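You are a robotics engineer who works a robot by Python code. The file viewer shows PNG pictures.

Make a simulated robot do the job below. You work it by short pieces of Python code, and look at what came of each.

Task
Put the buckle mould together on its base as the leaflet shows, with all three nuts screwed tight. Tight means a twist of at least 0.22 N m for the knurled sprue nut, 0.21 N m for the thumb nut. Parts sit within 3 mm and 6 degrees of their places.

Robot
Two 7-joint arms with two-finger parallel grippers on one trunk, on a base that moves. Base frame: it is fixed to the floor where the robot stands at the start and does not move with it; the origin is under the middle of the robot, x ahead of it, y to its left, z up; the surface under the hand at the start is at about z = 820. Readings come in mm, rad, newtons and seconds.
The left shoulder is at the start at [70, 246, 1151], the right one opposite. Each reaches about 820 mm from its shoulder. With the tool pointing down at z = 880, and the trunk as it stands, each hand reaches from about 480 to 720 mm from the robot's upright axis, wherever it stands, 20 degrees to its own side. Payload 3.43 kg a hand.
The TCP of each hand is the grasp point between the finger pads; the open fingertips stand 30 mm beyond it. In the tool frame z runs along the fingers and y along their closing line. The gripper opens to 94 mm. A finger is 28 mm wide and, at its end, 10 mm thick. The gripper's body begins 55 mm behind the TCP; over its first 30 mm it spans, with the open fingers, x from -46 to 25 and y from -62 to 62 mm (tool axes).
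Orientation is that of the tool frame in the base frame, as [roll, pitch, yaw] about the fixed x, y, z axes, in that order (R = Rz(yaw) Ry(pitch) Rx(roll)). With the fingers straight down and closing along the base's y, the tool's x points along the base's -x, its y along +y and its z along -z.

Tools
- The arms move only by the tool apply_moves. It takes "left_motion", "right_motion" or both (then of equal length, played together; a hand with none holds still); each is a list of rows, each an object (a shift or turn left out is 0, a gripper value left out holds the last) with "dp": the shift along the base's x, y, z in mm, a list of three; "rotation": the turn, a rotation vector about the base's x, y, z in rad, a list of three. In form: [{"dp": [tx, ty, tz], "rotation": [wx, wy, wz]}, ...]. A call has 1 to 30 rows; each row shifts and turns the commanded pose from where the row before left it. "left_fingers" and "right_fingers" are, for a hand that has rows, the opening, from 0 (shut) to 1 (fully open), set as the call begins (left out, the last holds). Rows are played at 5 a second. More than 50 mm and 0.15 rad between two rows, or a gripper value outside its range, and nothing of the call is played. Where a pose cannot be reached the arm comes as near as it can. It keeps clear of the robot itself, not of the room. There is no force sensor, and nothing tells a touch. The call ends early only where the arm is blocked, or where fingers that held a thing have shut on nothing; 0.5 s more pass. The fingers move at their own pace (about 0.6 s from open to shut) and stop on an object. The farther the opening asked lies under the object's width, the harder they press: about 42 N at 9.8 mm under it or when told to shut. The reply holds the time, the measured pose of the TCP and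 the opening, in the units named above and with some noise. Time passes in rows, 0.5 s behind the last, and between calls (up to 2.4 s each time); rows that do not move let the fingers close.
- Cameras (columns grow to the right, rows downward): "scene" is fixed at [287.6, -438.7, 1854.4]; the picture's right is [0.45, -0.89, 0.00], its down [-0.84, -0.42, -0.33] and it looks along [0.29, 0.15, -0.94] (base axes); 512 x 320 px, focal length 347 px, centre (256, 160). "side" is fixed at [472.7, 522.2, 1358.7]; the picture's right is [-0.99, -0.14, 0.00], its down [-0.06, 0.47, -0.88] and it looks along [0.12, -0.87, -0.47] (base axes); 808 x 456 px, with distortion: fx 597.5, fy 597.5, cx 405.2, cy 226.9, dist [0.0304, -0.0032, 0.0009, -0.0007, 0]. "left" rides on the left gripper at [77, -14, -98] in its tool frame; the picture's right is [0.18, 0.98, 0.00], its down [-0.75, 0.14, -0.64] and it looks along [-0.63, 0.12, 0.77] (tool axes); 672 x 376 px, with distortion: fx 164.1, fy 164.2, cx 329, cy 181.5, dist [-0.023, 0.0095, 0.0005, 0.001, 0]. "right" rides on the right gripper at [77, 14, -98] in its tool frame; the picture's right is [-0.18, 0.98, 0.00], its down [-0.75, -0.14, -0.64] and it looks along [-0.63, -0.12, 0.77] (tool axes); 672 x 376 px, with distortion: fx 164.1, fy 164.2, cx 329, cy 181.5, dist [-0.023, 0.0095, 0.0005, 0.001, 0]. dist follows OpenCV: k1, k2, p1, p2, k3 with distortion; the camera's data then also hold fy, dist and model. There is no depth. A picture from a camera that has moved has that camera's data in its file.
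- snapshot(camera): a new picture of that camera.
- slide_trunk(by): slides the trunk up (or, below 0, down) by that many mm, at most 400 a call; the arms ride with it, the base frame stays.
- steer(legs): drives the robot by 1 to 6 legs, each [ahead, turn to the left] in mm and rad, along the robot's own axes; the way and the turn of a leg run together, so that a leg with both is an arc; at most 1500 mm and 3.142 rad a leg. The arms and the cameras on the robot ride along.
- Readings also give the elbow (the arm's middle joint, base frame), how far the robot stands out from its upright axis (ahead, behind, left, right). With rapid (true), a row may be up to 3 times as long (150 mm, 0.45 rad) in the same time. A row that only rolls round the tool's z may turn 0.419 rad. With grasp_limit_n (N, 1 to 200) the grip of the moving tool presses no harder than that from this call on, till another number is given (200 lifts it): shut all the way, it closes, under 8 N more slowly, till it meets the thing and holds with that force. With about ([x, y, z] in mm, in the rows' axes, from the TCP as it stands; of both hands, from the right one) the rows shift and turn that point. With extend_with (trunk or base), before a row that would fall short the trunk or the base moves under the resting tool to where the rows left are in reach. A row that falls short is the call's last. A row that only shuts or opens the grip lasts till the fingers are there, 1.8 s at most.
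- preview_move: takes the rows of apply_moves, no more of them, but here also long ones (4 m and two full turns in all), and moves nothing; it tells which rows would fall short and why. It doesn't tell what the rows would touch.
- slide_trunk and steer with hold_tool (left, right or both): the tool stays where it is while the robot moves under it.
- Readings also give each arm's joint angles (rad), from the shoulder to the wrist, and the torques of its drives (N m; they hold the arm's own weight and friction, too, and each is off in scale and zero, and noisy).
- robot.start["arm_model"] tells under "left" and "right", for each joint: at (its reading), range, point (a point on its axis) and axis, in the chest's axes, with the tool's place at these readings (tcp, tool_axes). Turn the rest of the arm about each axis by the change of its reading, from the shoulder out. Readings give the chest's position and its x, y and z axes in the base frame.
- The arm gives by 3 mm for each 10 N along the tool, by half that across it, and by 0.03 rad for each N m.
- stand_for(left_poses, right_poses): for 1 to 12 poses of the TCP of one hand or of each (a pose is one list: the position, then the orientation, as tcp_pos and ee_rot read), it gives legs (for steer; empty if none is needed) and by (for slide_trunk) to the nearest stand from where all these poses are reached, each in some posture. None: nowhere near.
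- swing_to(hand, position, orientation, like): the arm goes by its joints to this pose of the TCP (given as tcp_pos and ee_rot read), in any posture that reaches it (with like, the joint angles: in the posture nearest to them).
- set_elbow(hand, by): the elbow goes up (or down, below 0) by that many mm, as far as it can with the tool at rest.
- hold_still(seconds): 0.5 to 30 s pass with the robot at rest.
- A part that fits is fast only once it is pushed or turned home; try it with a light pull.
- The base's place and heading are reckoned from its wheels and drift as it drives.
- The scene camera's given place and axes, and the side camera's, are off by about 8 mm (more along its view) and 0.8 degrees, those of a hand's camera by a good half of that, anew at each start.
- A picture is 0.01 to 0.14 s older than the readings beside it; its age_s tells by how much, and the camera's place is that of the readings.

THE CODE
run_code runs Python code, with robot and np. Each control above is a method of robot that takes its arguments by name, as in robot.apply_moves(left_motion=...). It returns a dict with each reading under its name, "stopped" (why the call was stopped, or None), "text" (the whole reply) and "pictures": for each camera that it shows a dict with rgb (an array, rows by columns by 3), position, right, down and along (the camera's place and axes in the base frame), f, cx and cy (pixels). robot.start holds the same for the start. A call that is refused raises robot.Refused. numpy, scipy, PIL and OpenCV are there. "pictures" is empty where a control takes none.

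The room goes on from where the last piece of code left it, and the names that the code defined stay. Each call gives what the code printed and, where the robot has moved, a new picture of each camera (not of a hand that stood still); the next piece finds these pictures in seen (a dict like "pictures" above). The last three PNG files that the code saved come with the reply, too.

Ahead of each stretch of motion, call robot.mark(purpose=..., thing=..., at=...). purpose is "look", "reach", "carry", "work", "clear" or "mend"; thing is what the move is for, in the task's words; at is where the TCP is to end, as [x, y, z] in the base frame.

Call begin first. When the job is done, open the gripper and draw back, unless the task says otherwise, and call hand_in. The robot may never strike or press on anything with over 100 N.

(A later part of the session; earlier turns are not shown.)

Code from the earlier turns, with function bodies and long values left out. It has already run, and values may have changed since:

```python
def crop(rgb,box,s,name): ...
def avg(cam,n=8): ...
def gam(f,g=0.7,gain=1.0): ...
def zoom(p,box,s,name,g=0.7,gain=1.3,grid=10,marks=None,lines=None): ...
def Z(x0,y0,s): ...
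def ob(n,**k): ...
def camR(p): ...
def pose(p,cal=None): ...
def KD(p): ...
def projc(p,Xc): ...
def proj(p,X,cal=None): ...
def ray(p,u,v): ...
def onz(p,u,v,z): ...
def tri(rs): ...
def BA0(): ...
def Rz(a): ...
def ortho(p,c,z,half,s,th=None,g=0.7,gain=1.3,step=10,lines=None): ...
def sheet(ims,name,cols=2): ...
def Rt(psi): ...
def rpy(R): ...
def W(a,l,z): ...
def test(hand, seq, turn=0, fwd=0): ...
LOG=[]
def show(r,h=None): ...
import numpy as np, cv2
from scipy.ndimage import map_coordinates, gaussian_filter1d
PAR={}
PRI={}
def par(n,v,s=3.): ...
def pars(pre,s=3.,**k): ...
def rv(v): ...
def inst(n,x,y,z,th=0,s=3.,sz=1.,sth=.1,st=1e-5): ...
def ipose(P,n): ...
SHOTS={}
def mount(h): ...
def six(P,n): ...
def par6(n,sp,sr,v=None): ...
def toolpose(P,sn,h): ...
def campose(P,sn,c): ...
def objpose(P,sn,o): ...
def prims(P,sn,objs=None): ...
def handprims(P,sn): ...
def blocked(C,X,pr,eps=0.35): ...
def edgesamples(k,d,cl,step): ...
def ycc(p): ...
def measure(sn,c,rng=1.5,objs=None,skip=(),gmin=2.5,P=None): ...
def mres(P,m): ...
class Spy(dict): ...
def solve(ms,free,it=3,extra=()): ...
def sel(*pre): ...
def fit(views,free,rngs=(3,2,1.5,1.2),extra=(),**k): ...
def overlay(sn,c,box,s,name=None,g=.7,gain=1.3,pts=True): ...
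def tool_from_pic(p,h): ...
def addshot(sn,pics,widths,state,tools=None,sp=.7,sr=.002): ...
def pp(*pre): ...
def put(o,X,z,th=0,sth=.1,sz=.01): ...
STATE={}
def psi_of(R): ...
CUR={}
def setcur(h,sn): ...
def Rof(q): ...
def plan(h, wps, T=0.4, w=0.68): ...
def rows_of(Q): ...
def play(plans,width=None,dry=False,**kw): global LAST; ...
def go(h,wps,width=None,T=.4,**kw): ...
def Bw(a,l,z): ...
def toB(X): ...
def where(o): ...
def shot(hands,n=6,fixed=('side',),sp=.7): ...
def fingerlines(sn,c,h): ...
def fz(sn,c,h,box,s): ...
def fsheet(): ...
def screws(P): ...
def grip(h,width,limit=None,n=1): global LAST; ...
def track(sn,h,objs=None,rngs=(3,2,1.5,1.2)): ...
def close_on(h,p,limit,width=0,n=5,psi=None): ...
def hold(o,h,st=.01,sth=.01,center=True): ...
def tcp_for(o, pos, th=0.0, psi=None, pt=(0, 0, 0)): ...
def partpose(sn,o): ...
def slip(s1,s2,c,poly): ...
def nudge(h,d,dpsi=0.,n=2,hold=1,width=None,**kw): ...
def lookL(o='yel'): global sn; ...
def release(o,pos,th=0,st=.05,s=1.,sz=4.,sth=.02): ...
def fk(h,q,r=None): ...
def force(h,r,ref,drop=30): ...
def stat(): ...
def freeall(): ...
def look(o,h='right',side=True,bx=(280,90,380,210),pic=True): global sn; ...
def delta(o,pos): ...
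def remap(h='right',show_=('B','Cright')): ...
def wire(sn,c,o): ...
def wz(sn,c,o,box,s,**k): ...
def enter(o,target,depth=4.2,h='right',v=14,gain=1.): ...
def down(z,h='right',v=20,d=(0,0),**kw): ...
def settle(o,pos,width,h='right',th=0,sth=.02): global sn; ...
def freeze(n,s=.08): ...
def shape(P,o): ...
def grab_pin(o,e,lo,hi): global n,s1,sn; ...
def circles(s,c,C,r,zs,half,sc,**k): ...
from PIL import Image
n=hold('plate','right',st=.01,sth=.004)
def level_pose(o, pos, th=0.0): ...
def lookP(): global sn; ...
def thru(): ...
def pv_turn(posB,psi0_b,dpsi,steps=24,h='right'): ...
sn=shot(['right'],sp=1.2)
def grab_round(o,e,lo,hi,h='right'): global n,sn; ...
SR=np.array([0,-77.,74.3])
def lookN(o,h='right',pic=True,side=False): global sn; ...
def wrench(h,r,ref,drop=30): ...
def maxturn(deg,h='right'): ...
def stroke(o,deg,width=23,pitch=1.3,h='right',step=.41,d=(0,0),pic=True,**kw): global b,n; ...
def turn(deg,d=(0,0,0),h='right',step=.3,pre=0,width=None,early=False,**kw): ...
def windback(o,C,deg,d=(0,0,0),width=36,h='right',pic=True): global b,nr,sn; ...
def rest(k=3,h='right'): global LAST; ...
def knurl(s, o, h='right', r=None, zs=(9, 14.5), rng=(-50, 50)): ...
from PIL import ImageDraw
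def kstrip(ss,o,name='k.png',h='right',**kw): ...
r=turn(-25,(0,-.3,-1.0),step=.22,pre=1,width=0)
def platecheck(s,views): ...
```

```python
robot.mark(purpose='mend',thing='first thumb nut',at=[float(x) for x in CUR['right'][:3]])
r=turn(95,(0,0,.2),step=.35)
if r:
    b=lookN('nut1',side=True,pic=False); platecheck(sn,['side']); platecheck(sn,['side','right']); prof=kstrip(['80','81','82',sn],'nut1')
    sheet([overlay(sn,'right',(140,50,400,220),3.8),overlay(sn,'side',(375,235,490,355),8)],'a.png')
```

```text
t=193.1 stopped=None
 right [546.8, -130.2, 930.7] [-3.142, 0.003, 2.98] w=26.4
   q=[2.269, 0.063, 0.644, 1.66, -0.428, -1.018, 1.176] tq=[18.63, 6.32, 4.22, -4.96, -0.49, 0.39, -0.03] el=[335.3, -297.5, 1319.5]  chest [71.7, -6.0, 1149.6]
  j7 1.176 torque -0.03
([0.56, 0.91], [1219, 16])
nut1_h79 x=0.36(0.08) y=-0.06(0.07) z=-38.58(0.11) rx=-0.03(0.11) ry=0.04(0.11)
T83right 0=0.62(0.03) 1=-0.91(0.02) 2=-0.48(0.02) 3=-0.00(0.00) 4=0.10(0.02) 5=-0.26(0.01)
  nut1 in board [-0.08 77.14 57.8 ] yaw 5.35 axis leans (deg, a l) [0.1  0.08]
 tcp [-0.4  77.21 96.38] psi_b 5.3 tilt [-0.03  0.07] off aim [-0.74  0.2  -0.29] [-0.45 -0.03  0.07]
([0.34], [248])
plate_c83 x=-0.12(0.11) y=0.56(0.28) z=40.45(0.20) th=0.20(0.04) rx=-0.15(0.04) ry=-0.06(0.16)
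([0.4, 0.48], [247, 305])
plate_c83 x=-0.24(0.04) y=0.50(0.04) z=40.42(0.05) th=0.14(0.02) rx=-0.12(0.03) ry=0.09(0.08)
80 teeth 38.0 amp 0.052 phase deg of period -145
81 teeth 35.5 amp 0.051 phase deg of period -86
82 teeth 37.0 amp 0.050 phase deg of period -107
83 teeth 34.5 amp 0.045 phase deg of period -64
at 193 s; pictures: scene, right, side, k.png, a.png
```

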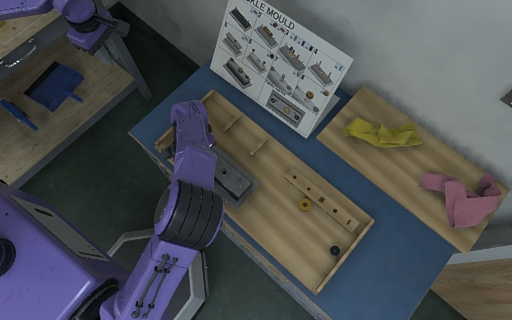

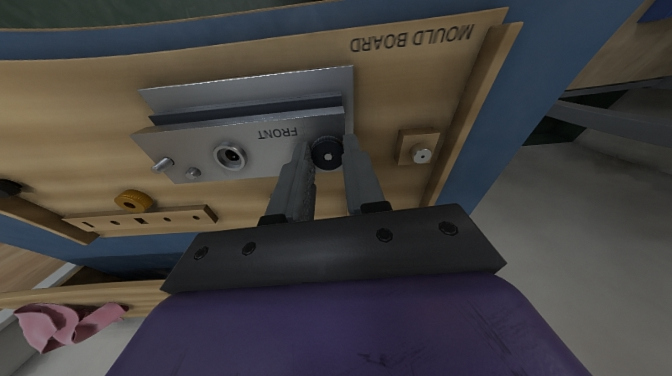

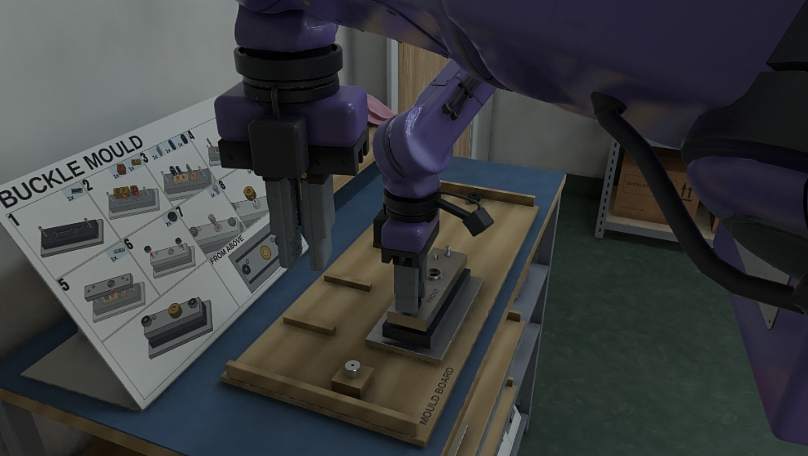

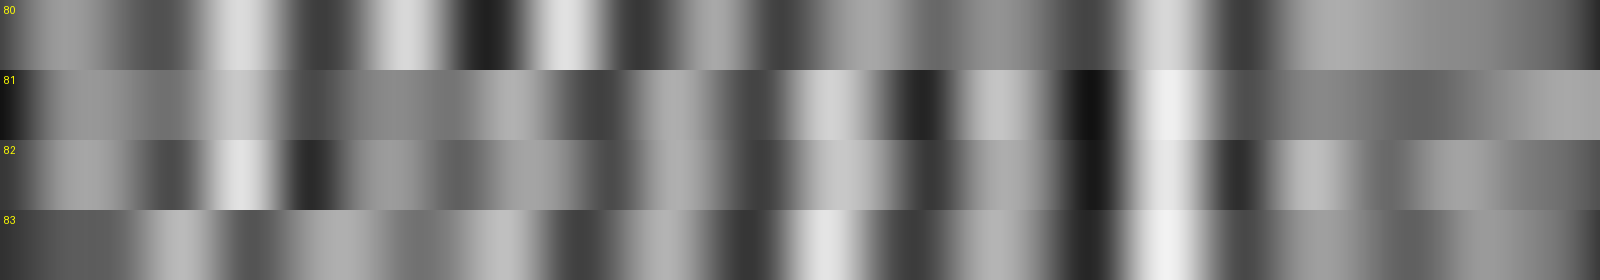

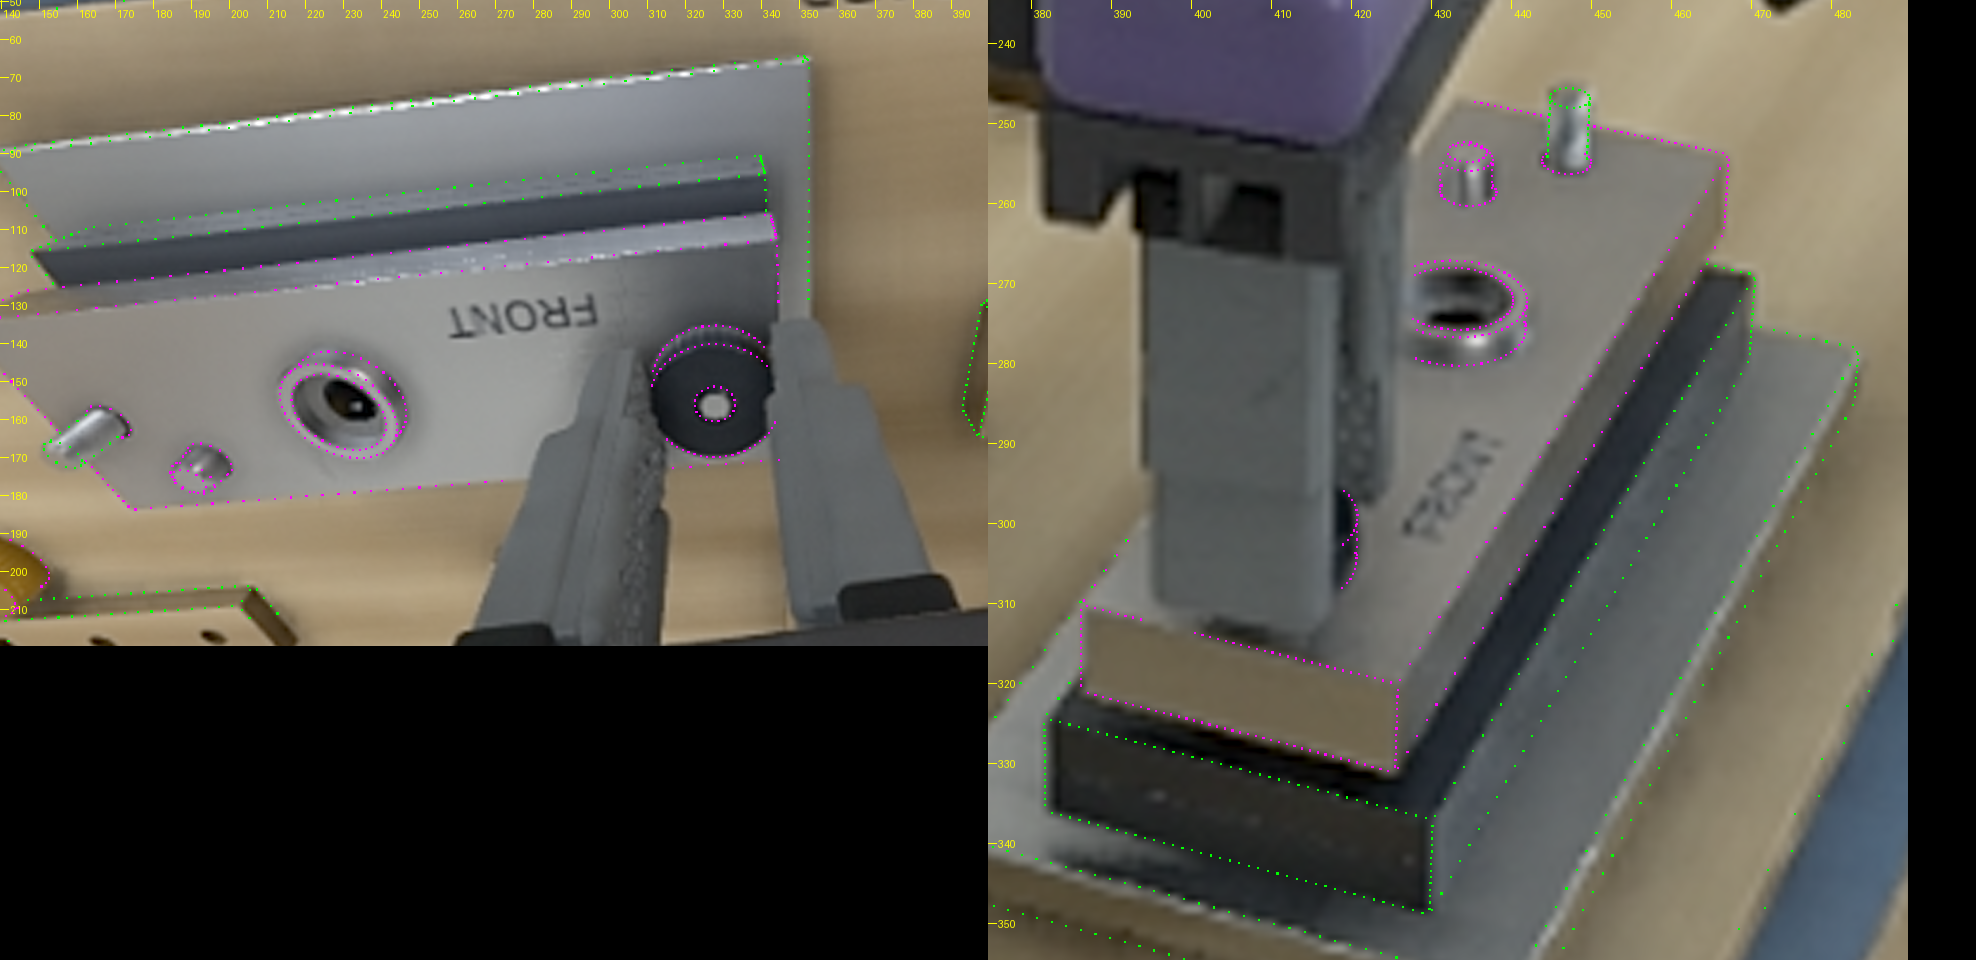

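```python
nr1=release('nut1',(0.05,77.0,58.2),0,st=.001,s=.1,sz=.2,sth=1e-5)
for k in ('x','y','z','th','rx','ry'): pass
STATE['plate']=('B','plate_c83')
p,_=where('nut2'); a=PAR['B.th']+np.pi/2; print(p)
g=Bw(p[0],p[1],36.3)
robot.mark(purpose='reach',thing='second thumb nut',at=[float(x) for x in g])
c=toB(CUR['right'][:3]); a0=CUR['right'][3]
wps=[(Bw(c[0],c[1],110),a0,70),(Bw(c[0]+3,c[1]-25,122),a0+.08,150),(Bw(22,-125,120),a0+.62,230),(Bw(p[0]-2,p[1]+14,70),a-.08,230),(g+[0,0,16],a,80)]
Q=plan('right',wps); Q=np.r_[Q[:1],Q]
r=play({'right':Q},{'right':42})
if r:
    sn=shot(['right'],sp=1.2); track(sn,'right',[x for x in stat() if x!='nut2'],rngs=(4,3,2,1.5,1.2))
    print(fit([(sn,'right',['nut2']),('83','side',['nut2'])],sel('nut2_0'),rngs=(3,2,1.5,1.2))); pp('nut2_0')
    sheet([overlay(sn,'right',(260,70,400,200),7),overlay(sn,'side',(Bw(*p)+[0,0,15],(36,40)),12)],'a.png')
    p,_=where('nut2'); g=Bw(p[0],p[1],36.3); e=(g-CUR['right'][:3])@Rz(CUR['right'][3]); print(p,e)
```

```text
[  48.48 -395.43    0.  ]
t=197.3 stopped=None
 right [474.7, -599.7, 885.8] [3.138, 0.004, -1.829] w=41.8
   q=[2.204, 1.18, 0.501, 1.424, -0.859, -1.367, -1.042] tq=[13.72, -10.18, 5.8, -1.43, -0.08, -0.05, 0.06] el=[170.6, -538.8, 1202.6]  chest [72.0, -6.6, 1150.9]
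track ([0.9], [299])
T84right 0=-1.00(0.14) 1=-0.34(0.06) 2=-0.25(0.05) 3=-0.32(0.06) 4=0.15(0.05) 5=-0.19(0.02)
 off from aim [ 0.27 -1.2   0.07] deg [-0.19 -0.03  0.26]  in board [  49.06 -396.52   52.37] psi 89.81448644992685 tilt [-0.03  0.26]
([0.45, 0.54], [117, 70])
nut2_0 x=48.30(0.04) y=-395.25(0.05) z=-0.00(0.01)
[  48.3  -395.25   -0.  ] [  1.27   0.76 -16.07]
at 197 s; pictures: scene, right, side, a.png
```

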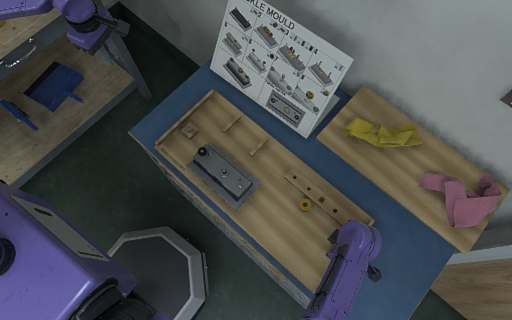

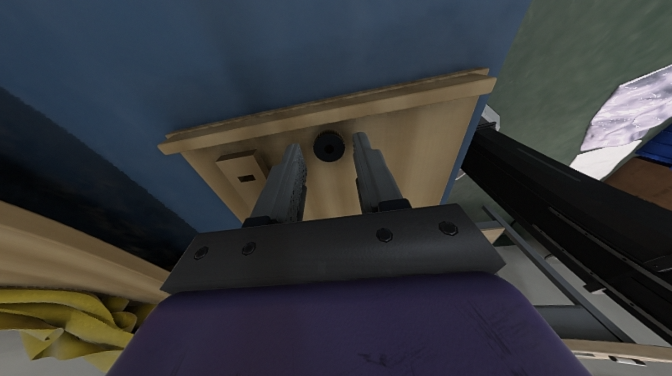

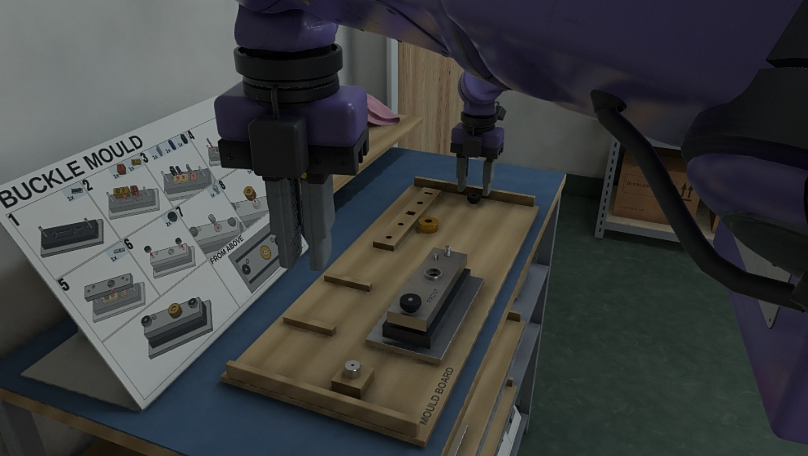

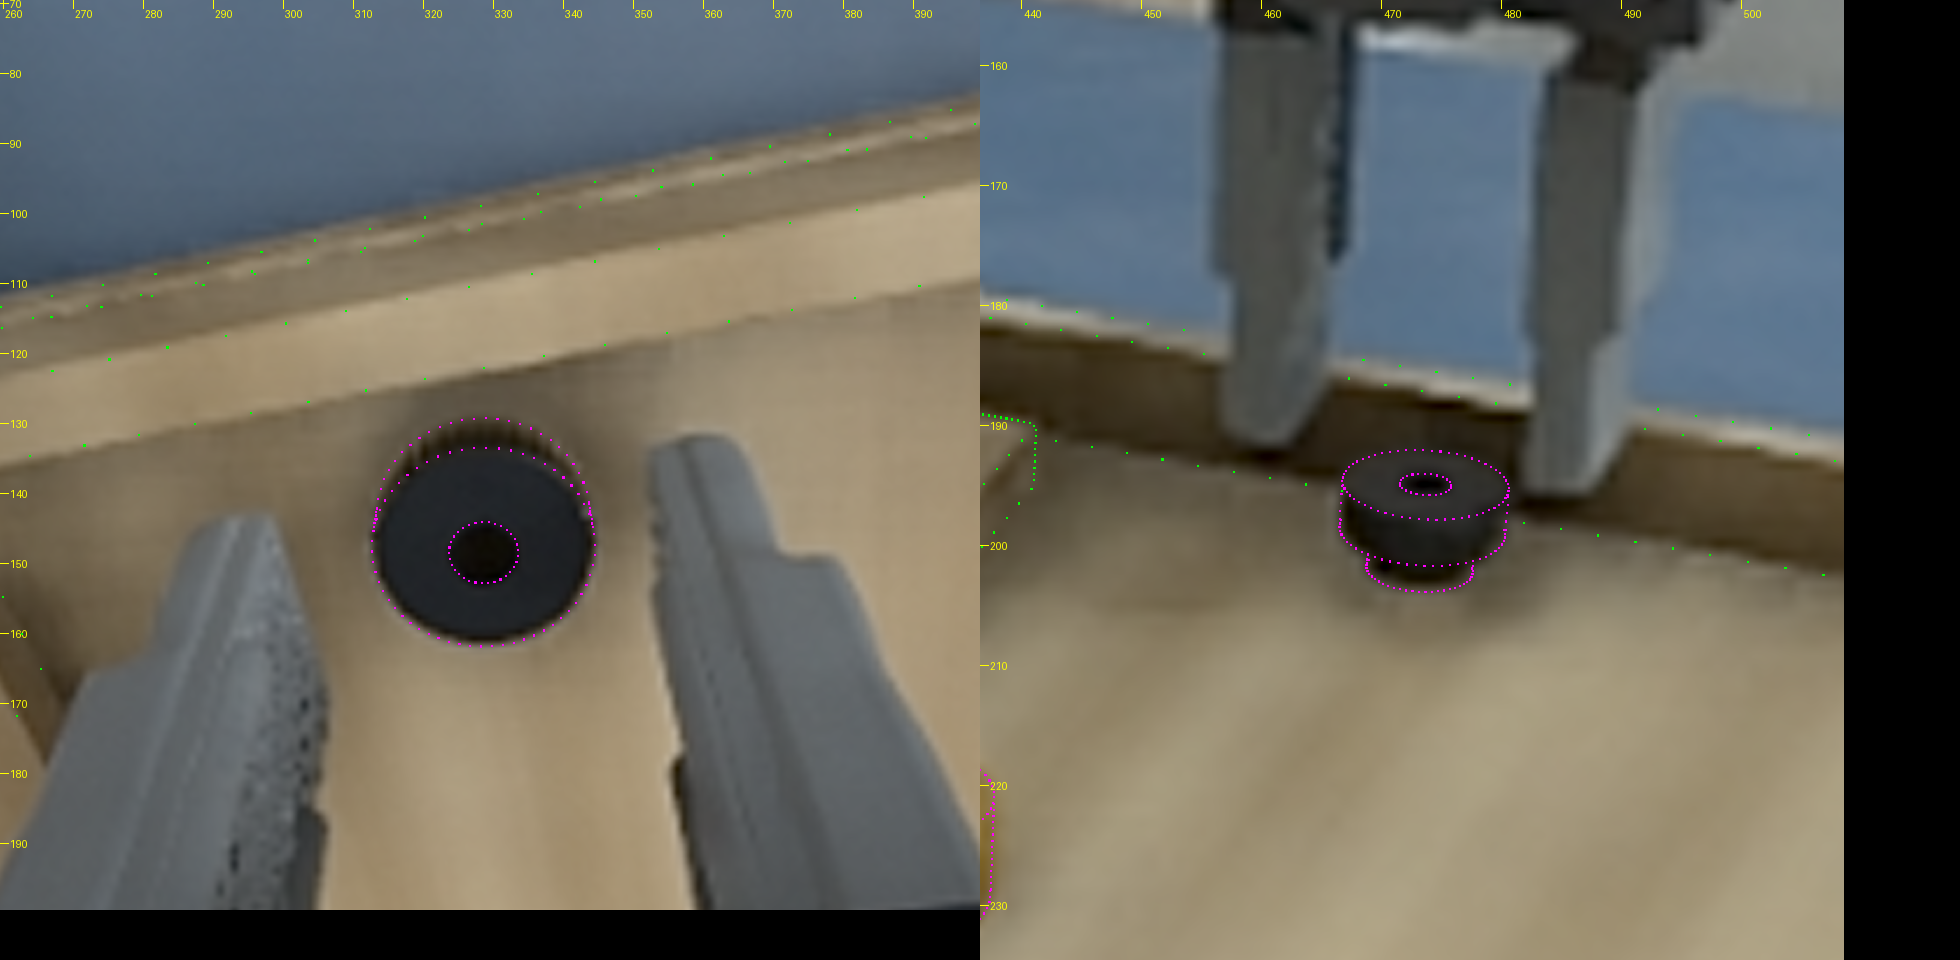

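```python
c=CUR['right'][:3].copy(); d=g-c; d[:2]*=.8
r=go('right',[(c+d,a,35)],width=36,T=.2)
sn=shot(['right'],sp=1.2); track(sn,'right',[x for x in stat() if x!='nut2'],rngs=(4,3,2,1.5,1.2))
print(fit([(sn,'right',['nut2'])],sel('nut2_0'),rngs=(3,2,1.5,1.2))); pp('nut2_0')
p,_=where('nut2'); g=Bw(p[0],p[1],36.3); e=(g-CUR['right'][:3])@Rz(CUR['right'][3]); print(p,e)
if np.abs(e).max()<1.3:
    grab_round('nut2',e,25,30)
sheet([overlay(sn,'right',(290,120,365,190),13),overlay(sn,'side',(Bw(*p)+[0,0,15],(36,40)),12)],'a.png')
```

```text
t=198.5 stopped=None
 right [474.5, -599.5, 870.0] [3.136, 0.004, -1.827] w=35.9
   q=[2.157, 1.166, 0.501, 1.412, -0.866, -1.312, -1.065] tq=[13.07, -10.82, 5.71, -1.73, -0.1, 0.07, 0.06] el=[177.4, -538.0, 1198.0]  chest [72.0, -6.6, 1150.9]
track ([1.01], [287])
T85right 0=1.06(0.12) 1=-0.19(0.04) 2=0.64(0.04) 3=-0.24(0.06) 4=0.06(0.05) 5=-0.05(0.02)
 off from aim [ 0.06 -0.33  0.18] deg [-0.04 -0.03  0.3 ]  in board [  48.6  -395.81   36.48] psi 89.96341903381837 tilt [-0.03  0.3 ]
([0.62], [118])
nut2_0 x=48.21(0.04) y=-395.24(0.04) z=0.00(0.01)
[  48.21 -395.24    0.  ] [ 0.57  0.39 -0.18]
t=199.4 stopped=None
 right [473.5, -597.1, 870.6] [3.136, 0.004, -1.827] w=26.7
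   q=[2.162, 1.169, 0.499, 1.421, -0.871, -1.312, -1.059] tq=[14.35, -10.25, 5.93, -1.92, 0.14, -0.05, 0.08] el=[178.2, -538.2, 1202.6]  chest [72.0, -6.6, 1150.9]
track ([1.1], [298])
T86right 0=-1.01(0.11) 1=-0.19(0.04) 2=1.03(0.04) 3=-0.32(0.06) 4=0.08(0.05) 5=-0.02(0.02)
 off from aim [-0.36  0.88 -0.37] deg [ 0.04 -0.01 -0.01]  in board [  47.75 -394.65   35.98] psi 89.99891508562179 tilt [-0.03  0.29]
held [ -0.53  -0.63 -35.98] -89.99916702158909
([1.79], [66])
nut2_h86 x=-0.53(0.50) y=0.00(0.30) z=-35.98(0.20) rx=0.00(0.29) ry=0.00(0.69)
  nut2 in board [  48.21 -395.24    0.  ] yaw -0.00 axis leans (deg, a l) [-0. -0.]
at 199 s; pictures: scene, right, side, a.png
```

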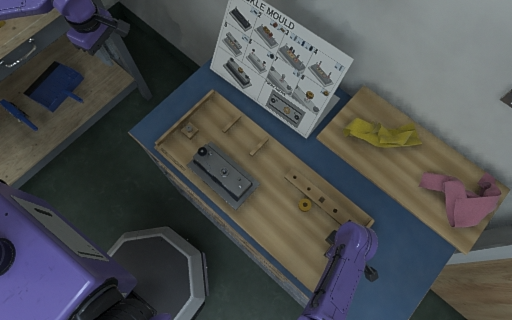

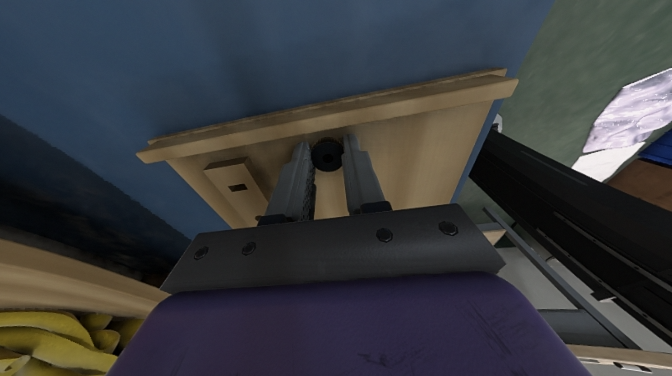

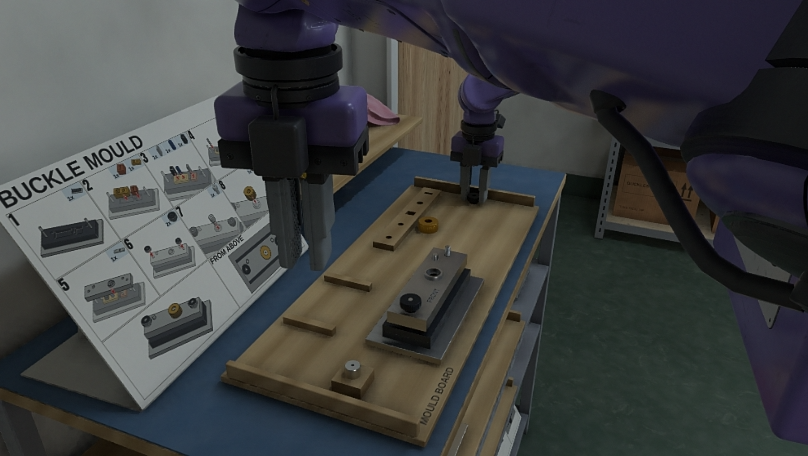

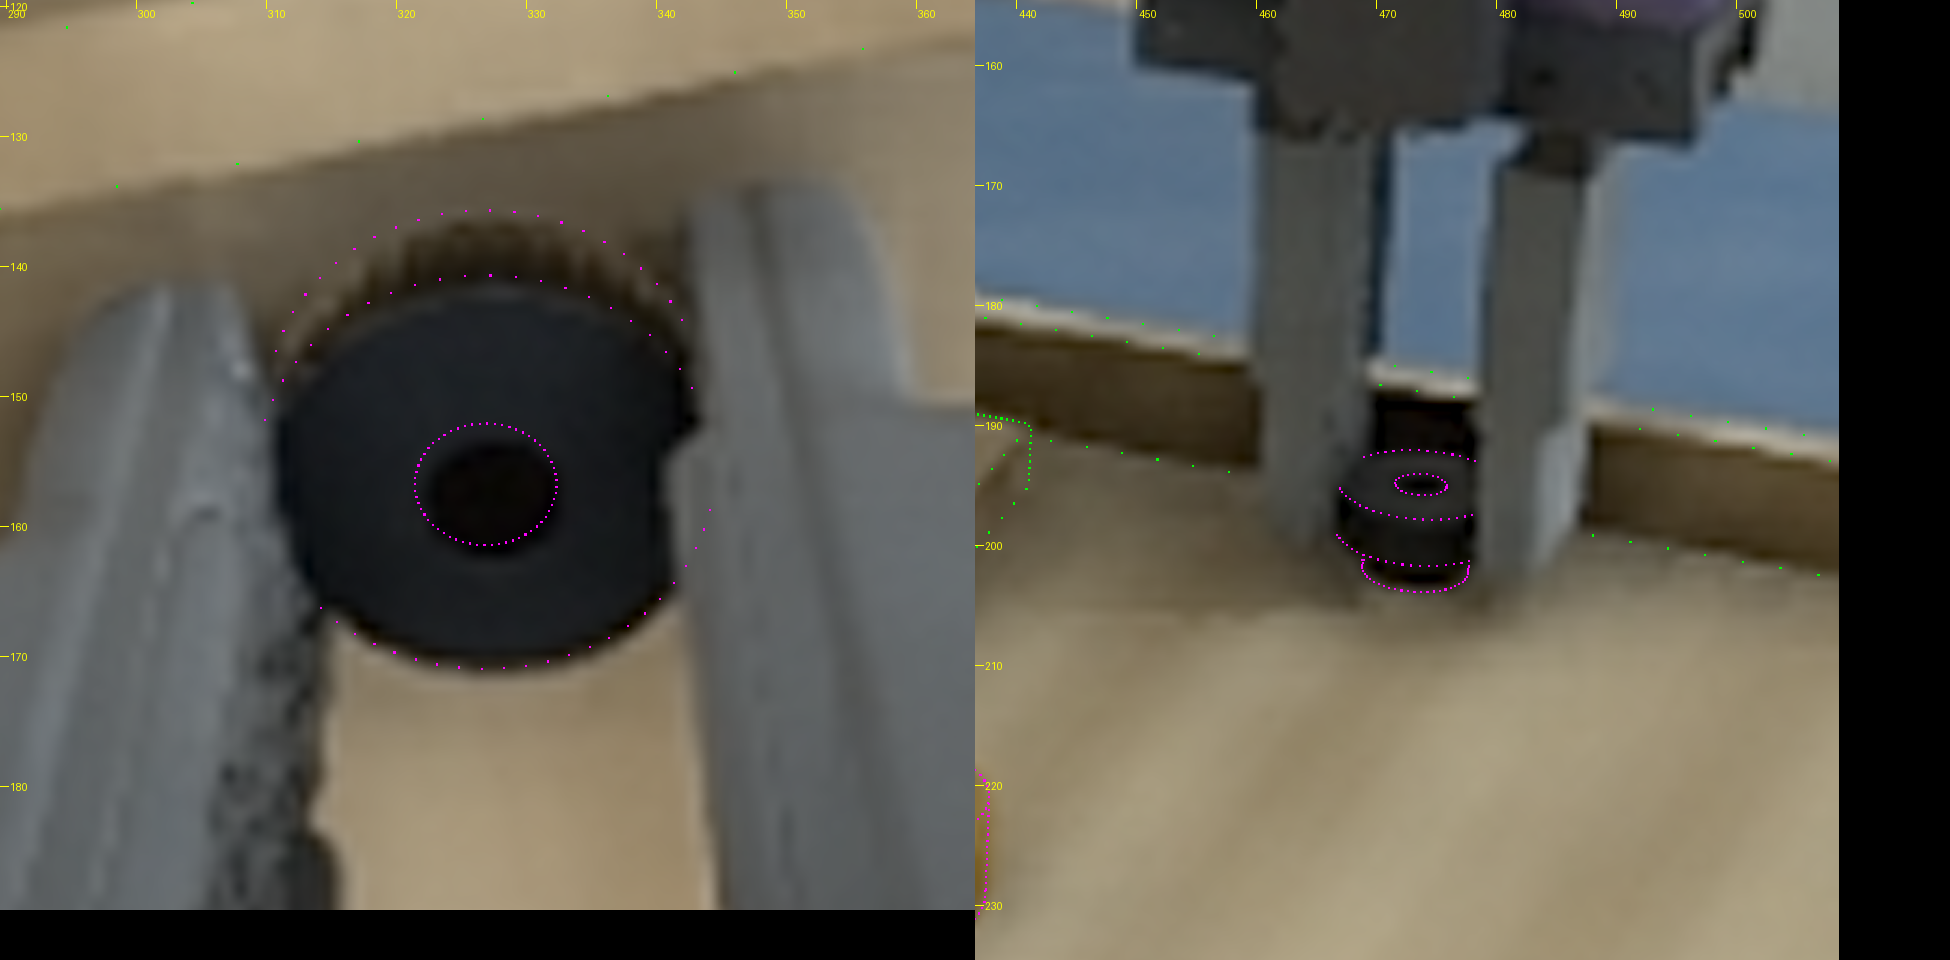

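```python
SHOTS[sn]['state']['nut2']=STATE['nut2']
for k,s in (('rx',.002),('ry',.003)): PRI[n+'.'+k]=(0,s)
print(fit([(sn,'right',['nut2'])],sel(n),rngs=(2,1.5,1.2))); pp(n)
a1=PAR['B.th']+np.radians(260); a0=CUR['right'][3]
t,_=tcp_for('nut2',SR+[0,0,4],psi=a1)
robot.mark(purpose='carry',thing='second thumb nut',at=[float(x) for x in t-[0,0,15]])
c=CUR['right'][:3].copy()
wps=[(c+[0,0,18],a0,55),(c+[0,8,42],a0+.22,110),(Bw(32,-290,116),a0+1.1,200),(Bw(3,-98,130),a1-.42,200),(t+[0,0,9],a1-.14,100),(t,a1,30)]
Q=plan('right',wps,T=.4,w=.72); print(len(Q)-1, np.abs(np.diff(Q[:,3])).max())
r=play({'right':Q})
if r:
    ref=LOG[-1]; b=lookN('nut2',side=True); print(b-SR); print([l for l in r['text'].split('\n') if 'allow' in l])
```

```text
([0.58], [72])
nut2_h86 x=0.20(0.12) y=-0.09(0.08) z=-35.84(0.17) rx=0.00(0.11) ry=-0.08(0.16)
25 0.14255282727629304
t=204.9 stopped=None
 right [508.3, -277.6, 948.8] [-3.138, 0.003, 1.144] w=26.7
   q=[1.965, 0.86, 1.08, 1.913, -0.916, -1.576, -3.018] tq=[14.96, -1.24, 6.77, -0.74, -0.04, 0.0, 0.14] el=[262.7, -493.9, 1216.5]  chest [72.1, -5.9, 1149.2]
([0.51, 0.76], [500, 45])
nut2_h86 x=0.39(0.10) y=-0.21(0.07) z=-35.92(0.12) rx=0.02(0.11) ry=0.23(0.16)
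T87right 0=-0.58(0.04) 1=0.35(0.04) 2=0.30(0.06) 3=0.13(0.03) 4=0.16(0.03) 5=-0.11(0.02)
  nut2 in board [  0.33 -76.54  78.92] yaw -99.81 axis leans (deg, a l) [ 0.47 -0.19]
 tcp [  0.93 -76.17 114.84] psi_b 260.2 tilt [0.09 0.52] off aim [0.81 0.66 0.7 ] [0.19 0.09 0.52]
[0.33 0.46 4.62]
["right joints allow a turn about the tool's z of: [6.283, 0.0]"]
at 205 s; pictures: scene, right, side, a.png
```

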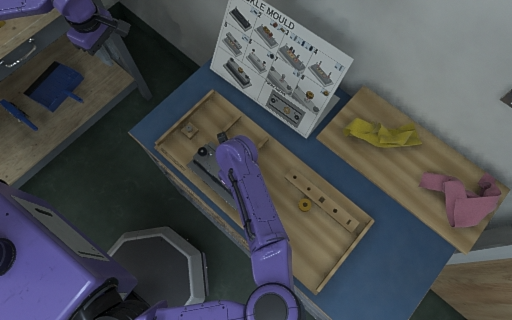

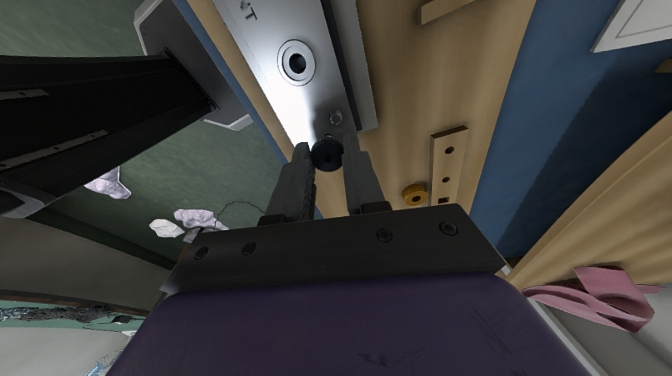

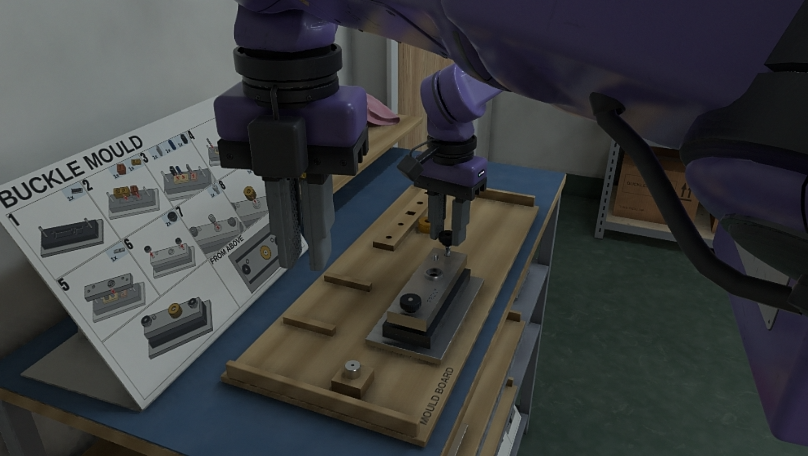

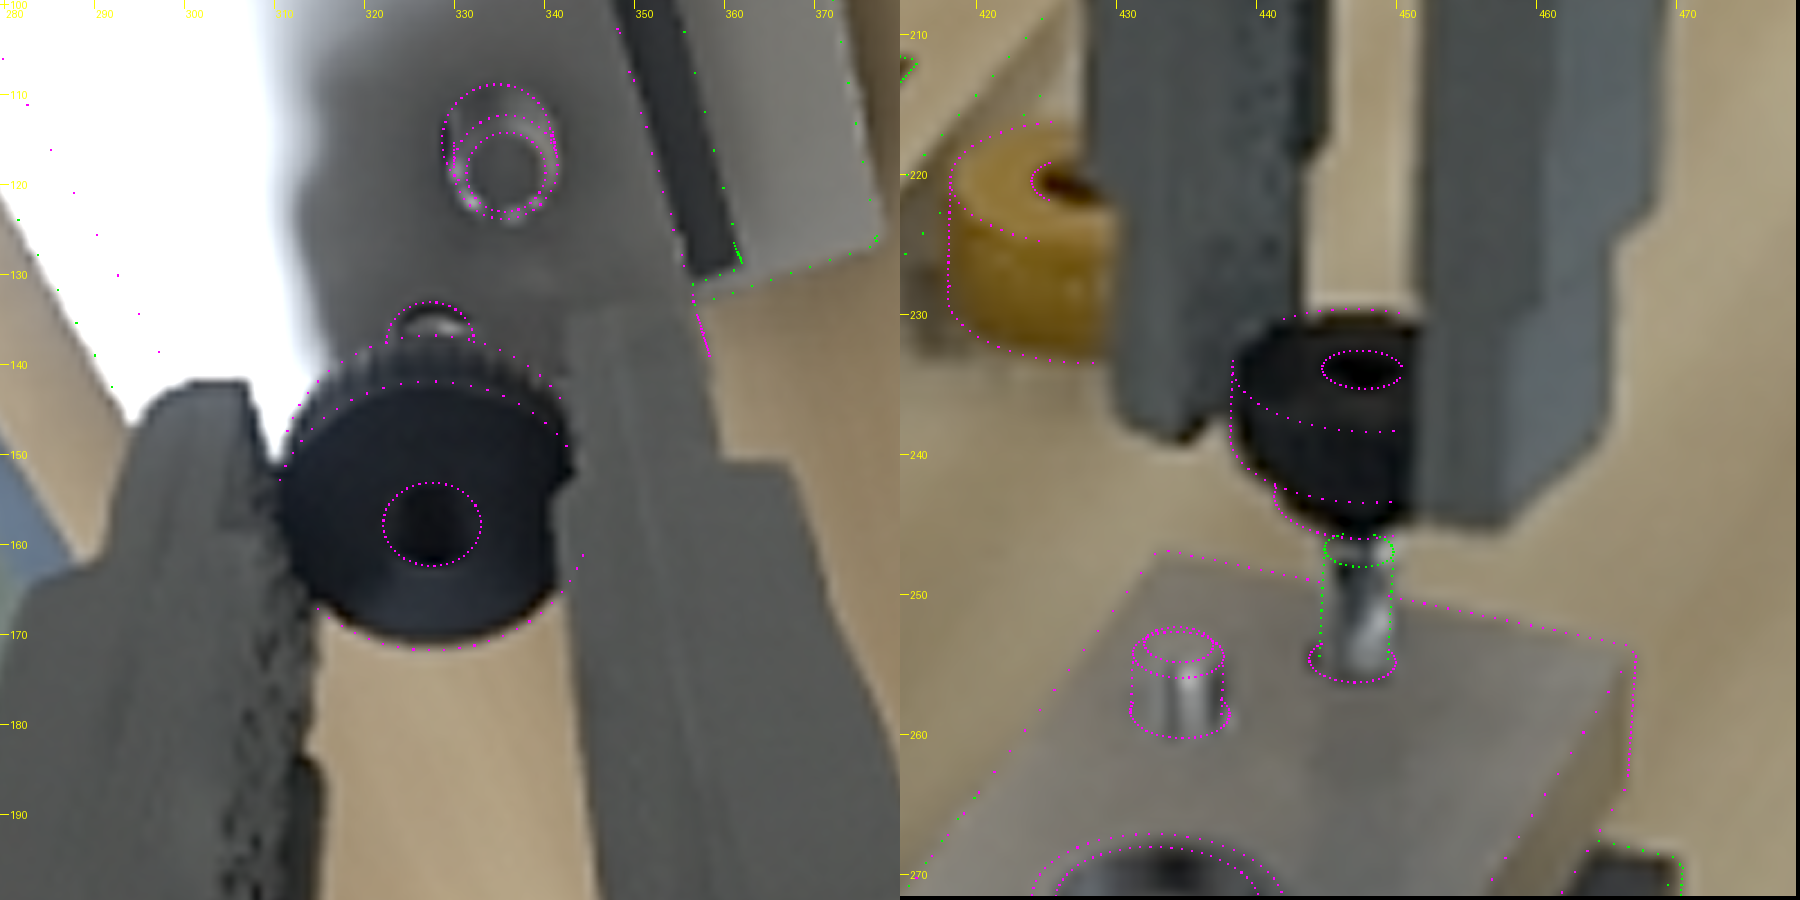

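```python
freeze(n,.1)
d=delta('nut2',SR-[0,0,5.]); d[:2]*=.8; c=CUR['right'][:3].copy(); print(d)
r=go('right',[(c+d*[1,1,.3],None,14),(c+d,None,18)],T=.2)
f=force('right',LOG[-1],ref); print('force',f)
if r and f[2]<3: f=down(97.8,v=14)
b=lookN('nut2',side=True); print(b-SR); print(maxturn(-290)); 
m_=28; print(robot.preview_move(right_motion=[{'rotation':[0,0,float(np.radians(-15))]}]*m_)['text'])
```

```text
[-0.35 -0.29 -9.62]
t=206.6 stopped=None
 right [508.4, -278.6, 939.5] [-3.138, 0.003, 1.142] w=26.7
   q=[1.95, 0.859, 1.073, 1.913, -0.941, -1.553, -3.021] tq=[15.04, -2.32, 6.55, -0.97, -0.07, 0.1, 0.05] el=[262.7, -490.6, 1216.3]  chest [72.1, -5.7, 1149.2]
force [-0.65 -0.67  0.79]
t=207.7 stopped=None
 right [508.3, -280.1, 931.9] [-3.14, 0.003, 1.142] w=26.6
   q=[1.915, 0.866, 1.096, 1.913, -0.965, -1.557, -3.014] tq=[14.31, -2.65, 6.04, -0.82, 0.12, 0.13, 0.15] el=[262.6, -494.6, 1205.0]  chest [72.0, -5.6, 1149.2]
force [ 0.05 -0.91  2.1 ]
([0.59, 0.47], [457, 40])
nut2_h86 x=0.38(0.06) y=-0.10(0.05) z=-35.94(0.08) th=0.00(0.06) rx=0.01(0.06) ry=0.26(0.06)
T88right 0=-0.04(0.04) 1=0.41(0.03) 2=0.61(0.05) 3=0.11(0.03) 4=0.09(0.03) 5=0.01(0.02)
  nut2 in board [  0.01 -77.04  63.23] yaw -99.87 axis leans (deg, a l) [ 0.33 -0.25]
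 tcp [  0.41 -76.68  99.17] psi_b 260.1 tilt [0.09 0.37] off aim [-0.25 -0.14  1.37] [-0.06 -0.   -0.14]
[  0.01  -0.04 -11.07]
every row is in reach
every row is in reach
at 208 s; pictures: scene, right, side, a.png
```

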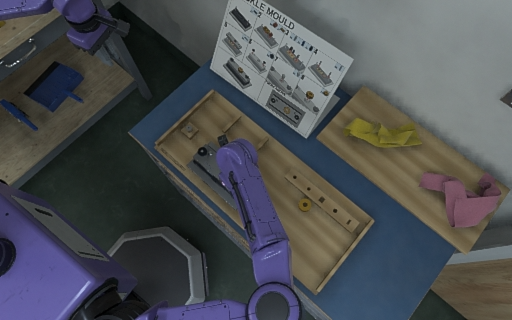

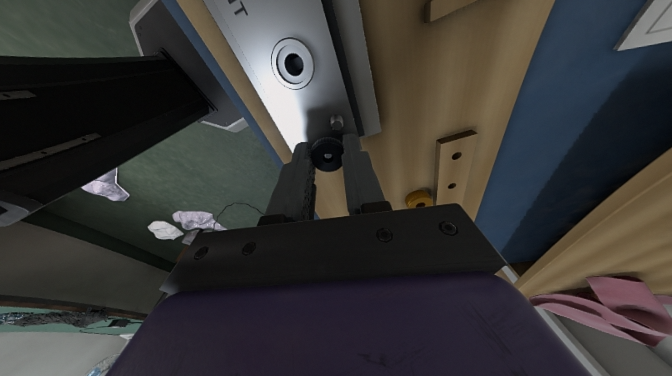

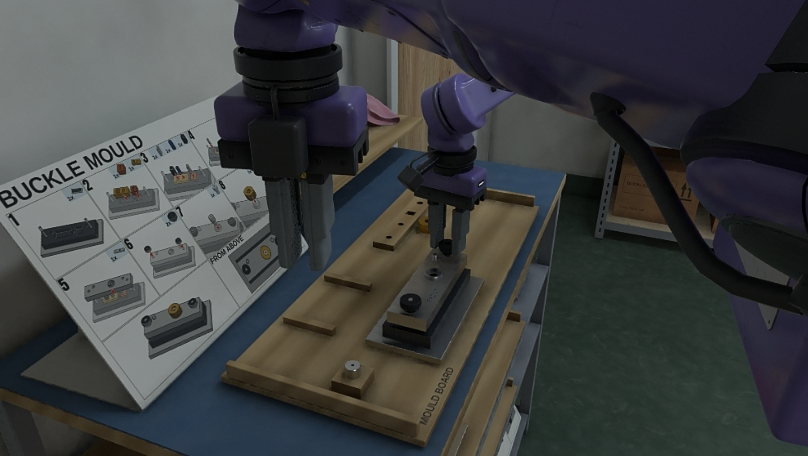

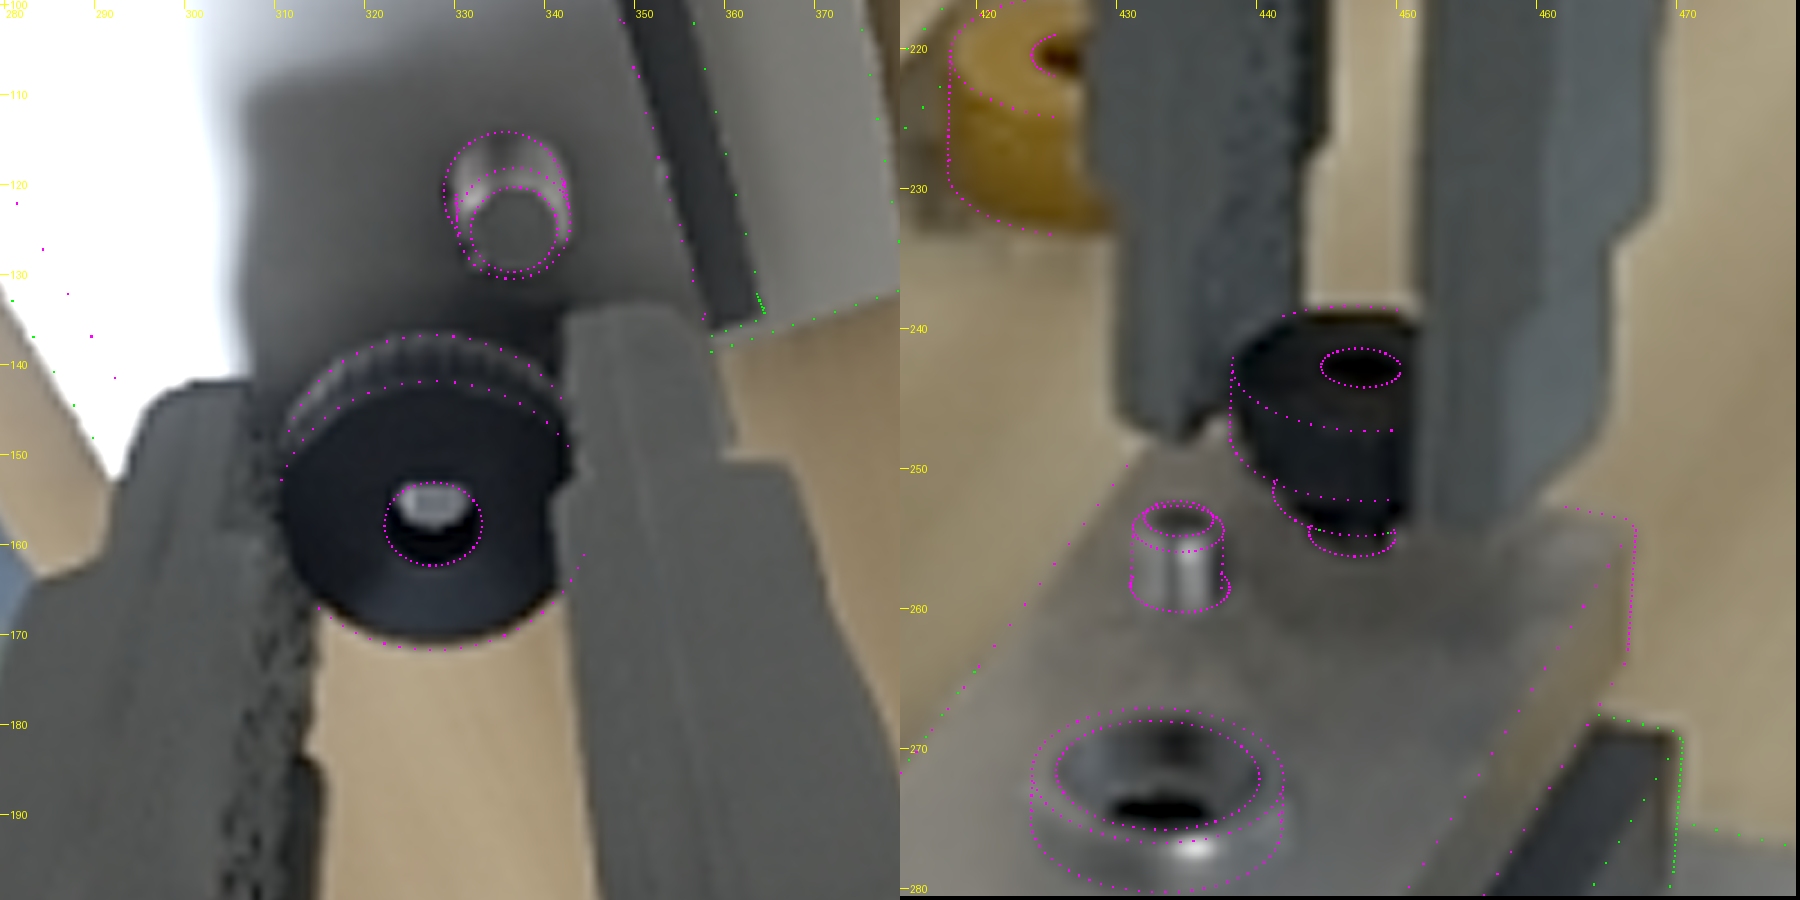

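```python
robot.mark(purpose='work',thing='second thumb nut',at=[float(x) for x in Bw(0,-77,96.5)])
r=turn(-390,(-.3,-.25,-1.0),step=.41)
if r: b=lookN('nut2',side=True); print(b-SR); print([l for l in r['text'].split('\n') if 'allow' in l])
```

```text
t=211.8 stopped=None
 right [507.9, -279.7, 932.5] [-3.14, -0.002, 0.612] w=26.6
   q=[2.553, -0.154, 0.042, 1.911, 0.375, -0.745, 2.534] tq=[13.0, 2.26, -0.83, -3.38, 0.0, 0.12, 0.19] el=[288.9, -245.9, 1371.4]  chest [69.1, -5.1, 1150.7]
  j7 2.534 torque 0.19
([0.51, 0.83], [834, 22])
nut2_h86 x=0.45(0.06) y=-0.07(0.05) z=-35.93(0.08) th=0.00(0.06) rx=0.01(0.06) ry=0.27(0.06)
T89right 0=0.03(0.03) 1=0.49(0.02) 2=0.67(0.04) 3=0.05(0.01) 4=0.18(0.02) 5=0.16(0.01)
  nut2 in board [  0.08 -77.09  61.93] yaw -129.92 axis leans (deg, a l) [ 0.09 -0.47]
 tcp [  0.6  -76.95  97.86] psi_b -129.9 tilt [0.33 0.2 ] off aim [ 0.48 -0.02 -0.31] [-0.05  0.33  0.2 ]
[  0.08  -0.09 -12.37]
["right joints allow a turn about the tool's z of: [0.524, -6.283]"]
at 212 s; pictures: scene, right, side, a.png
```

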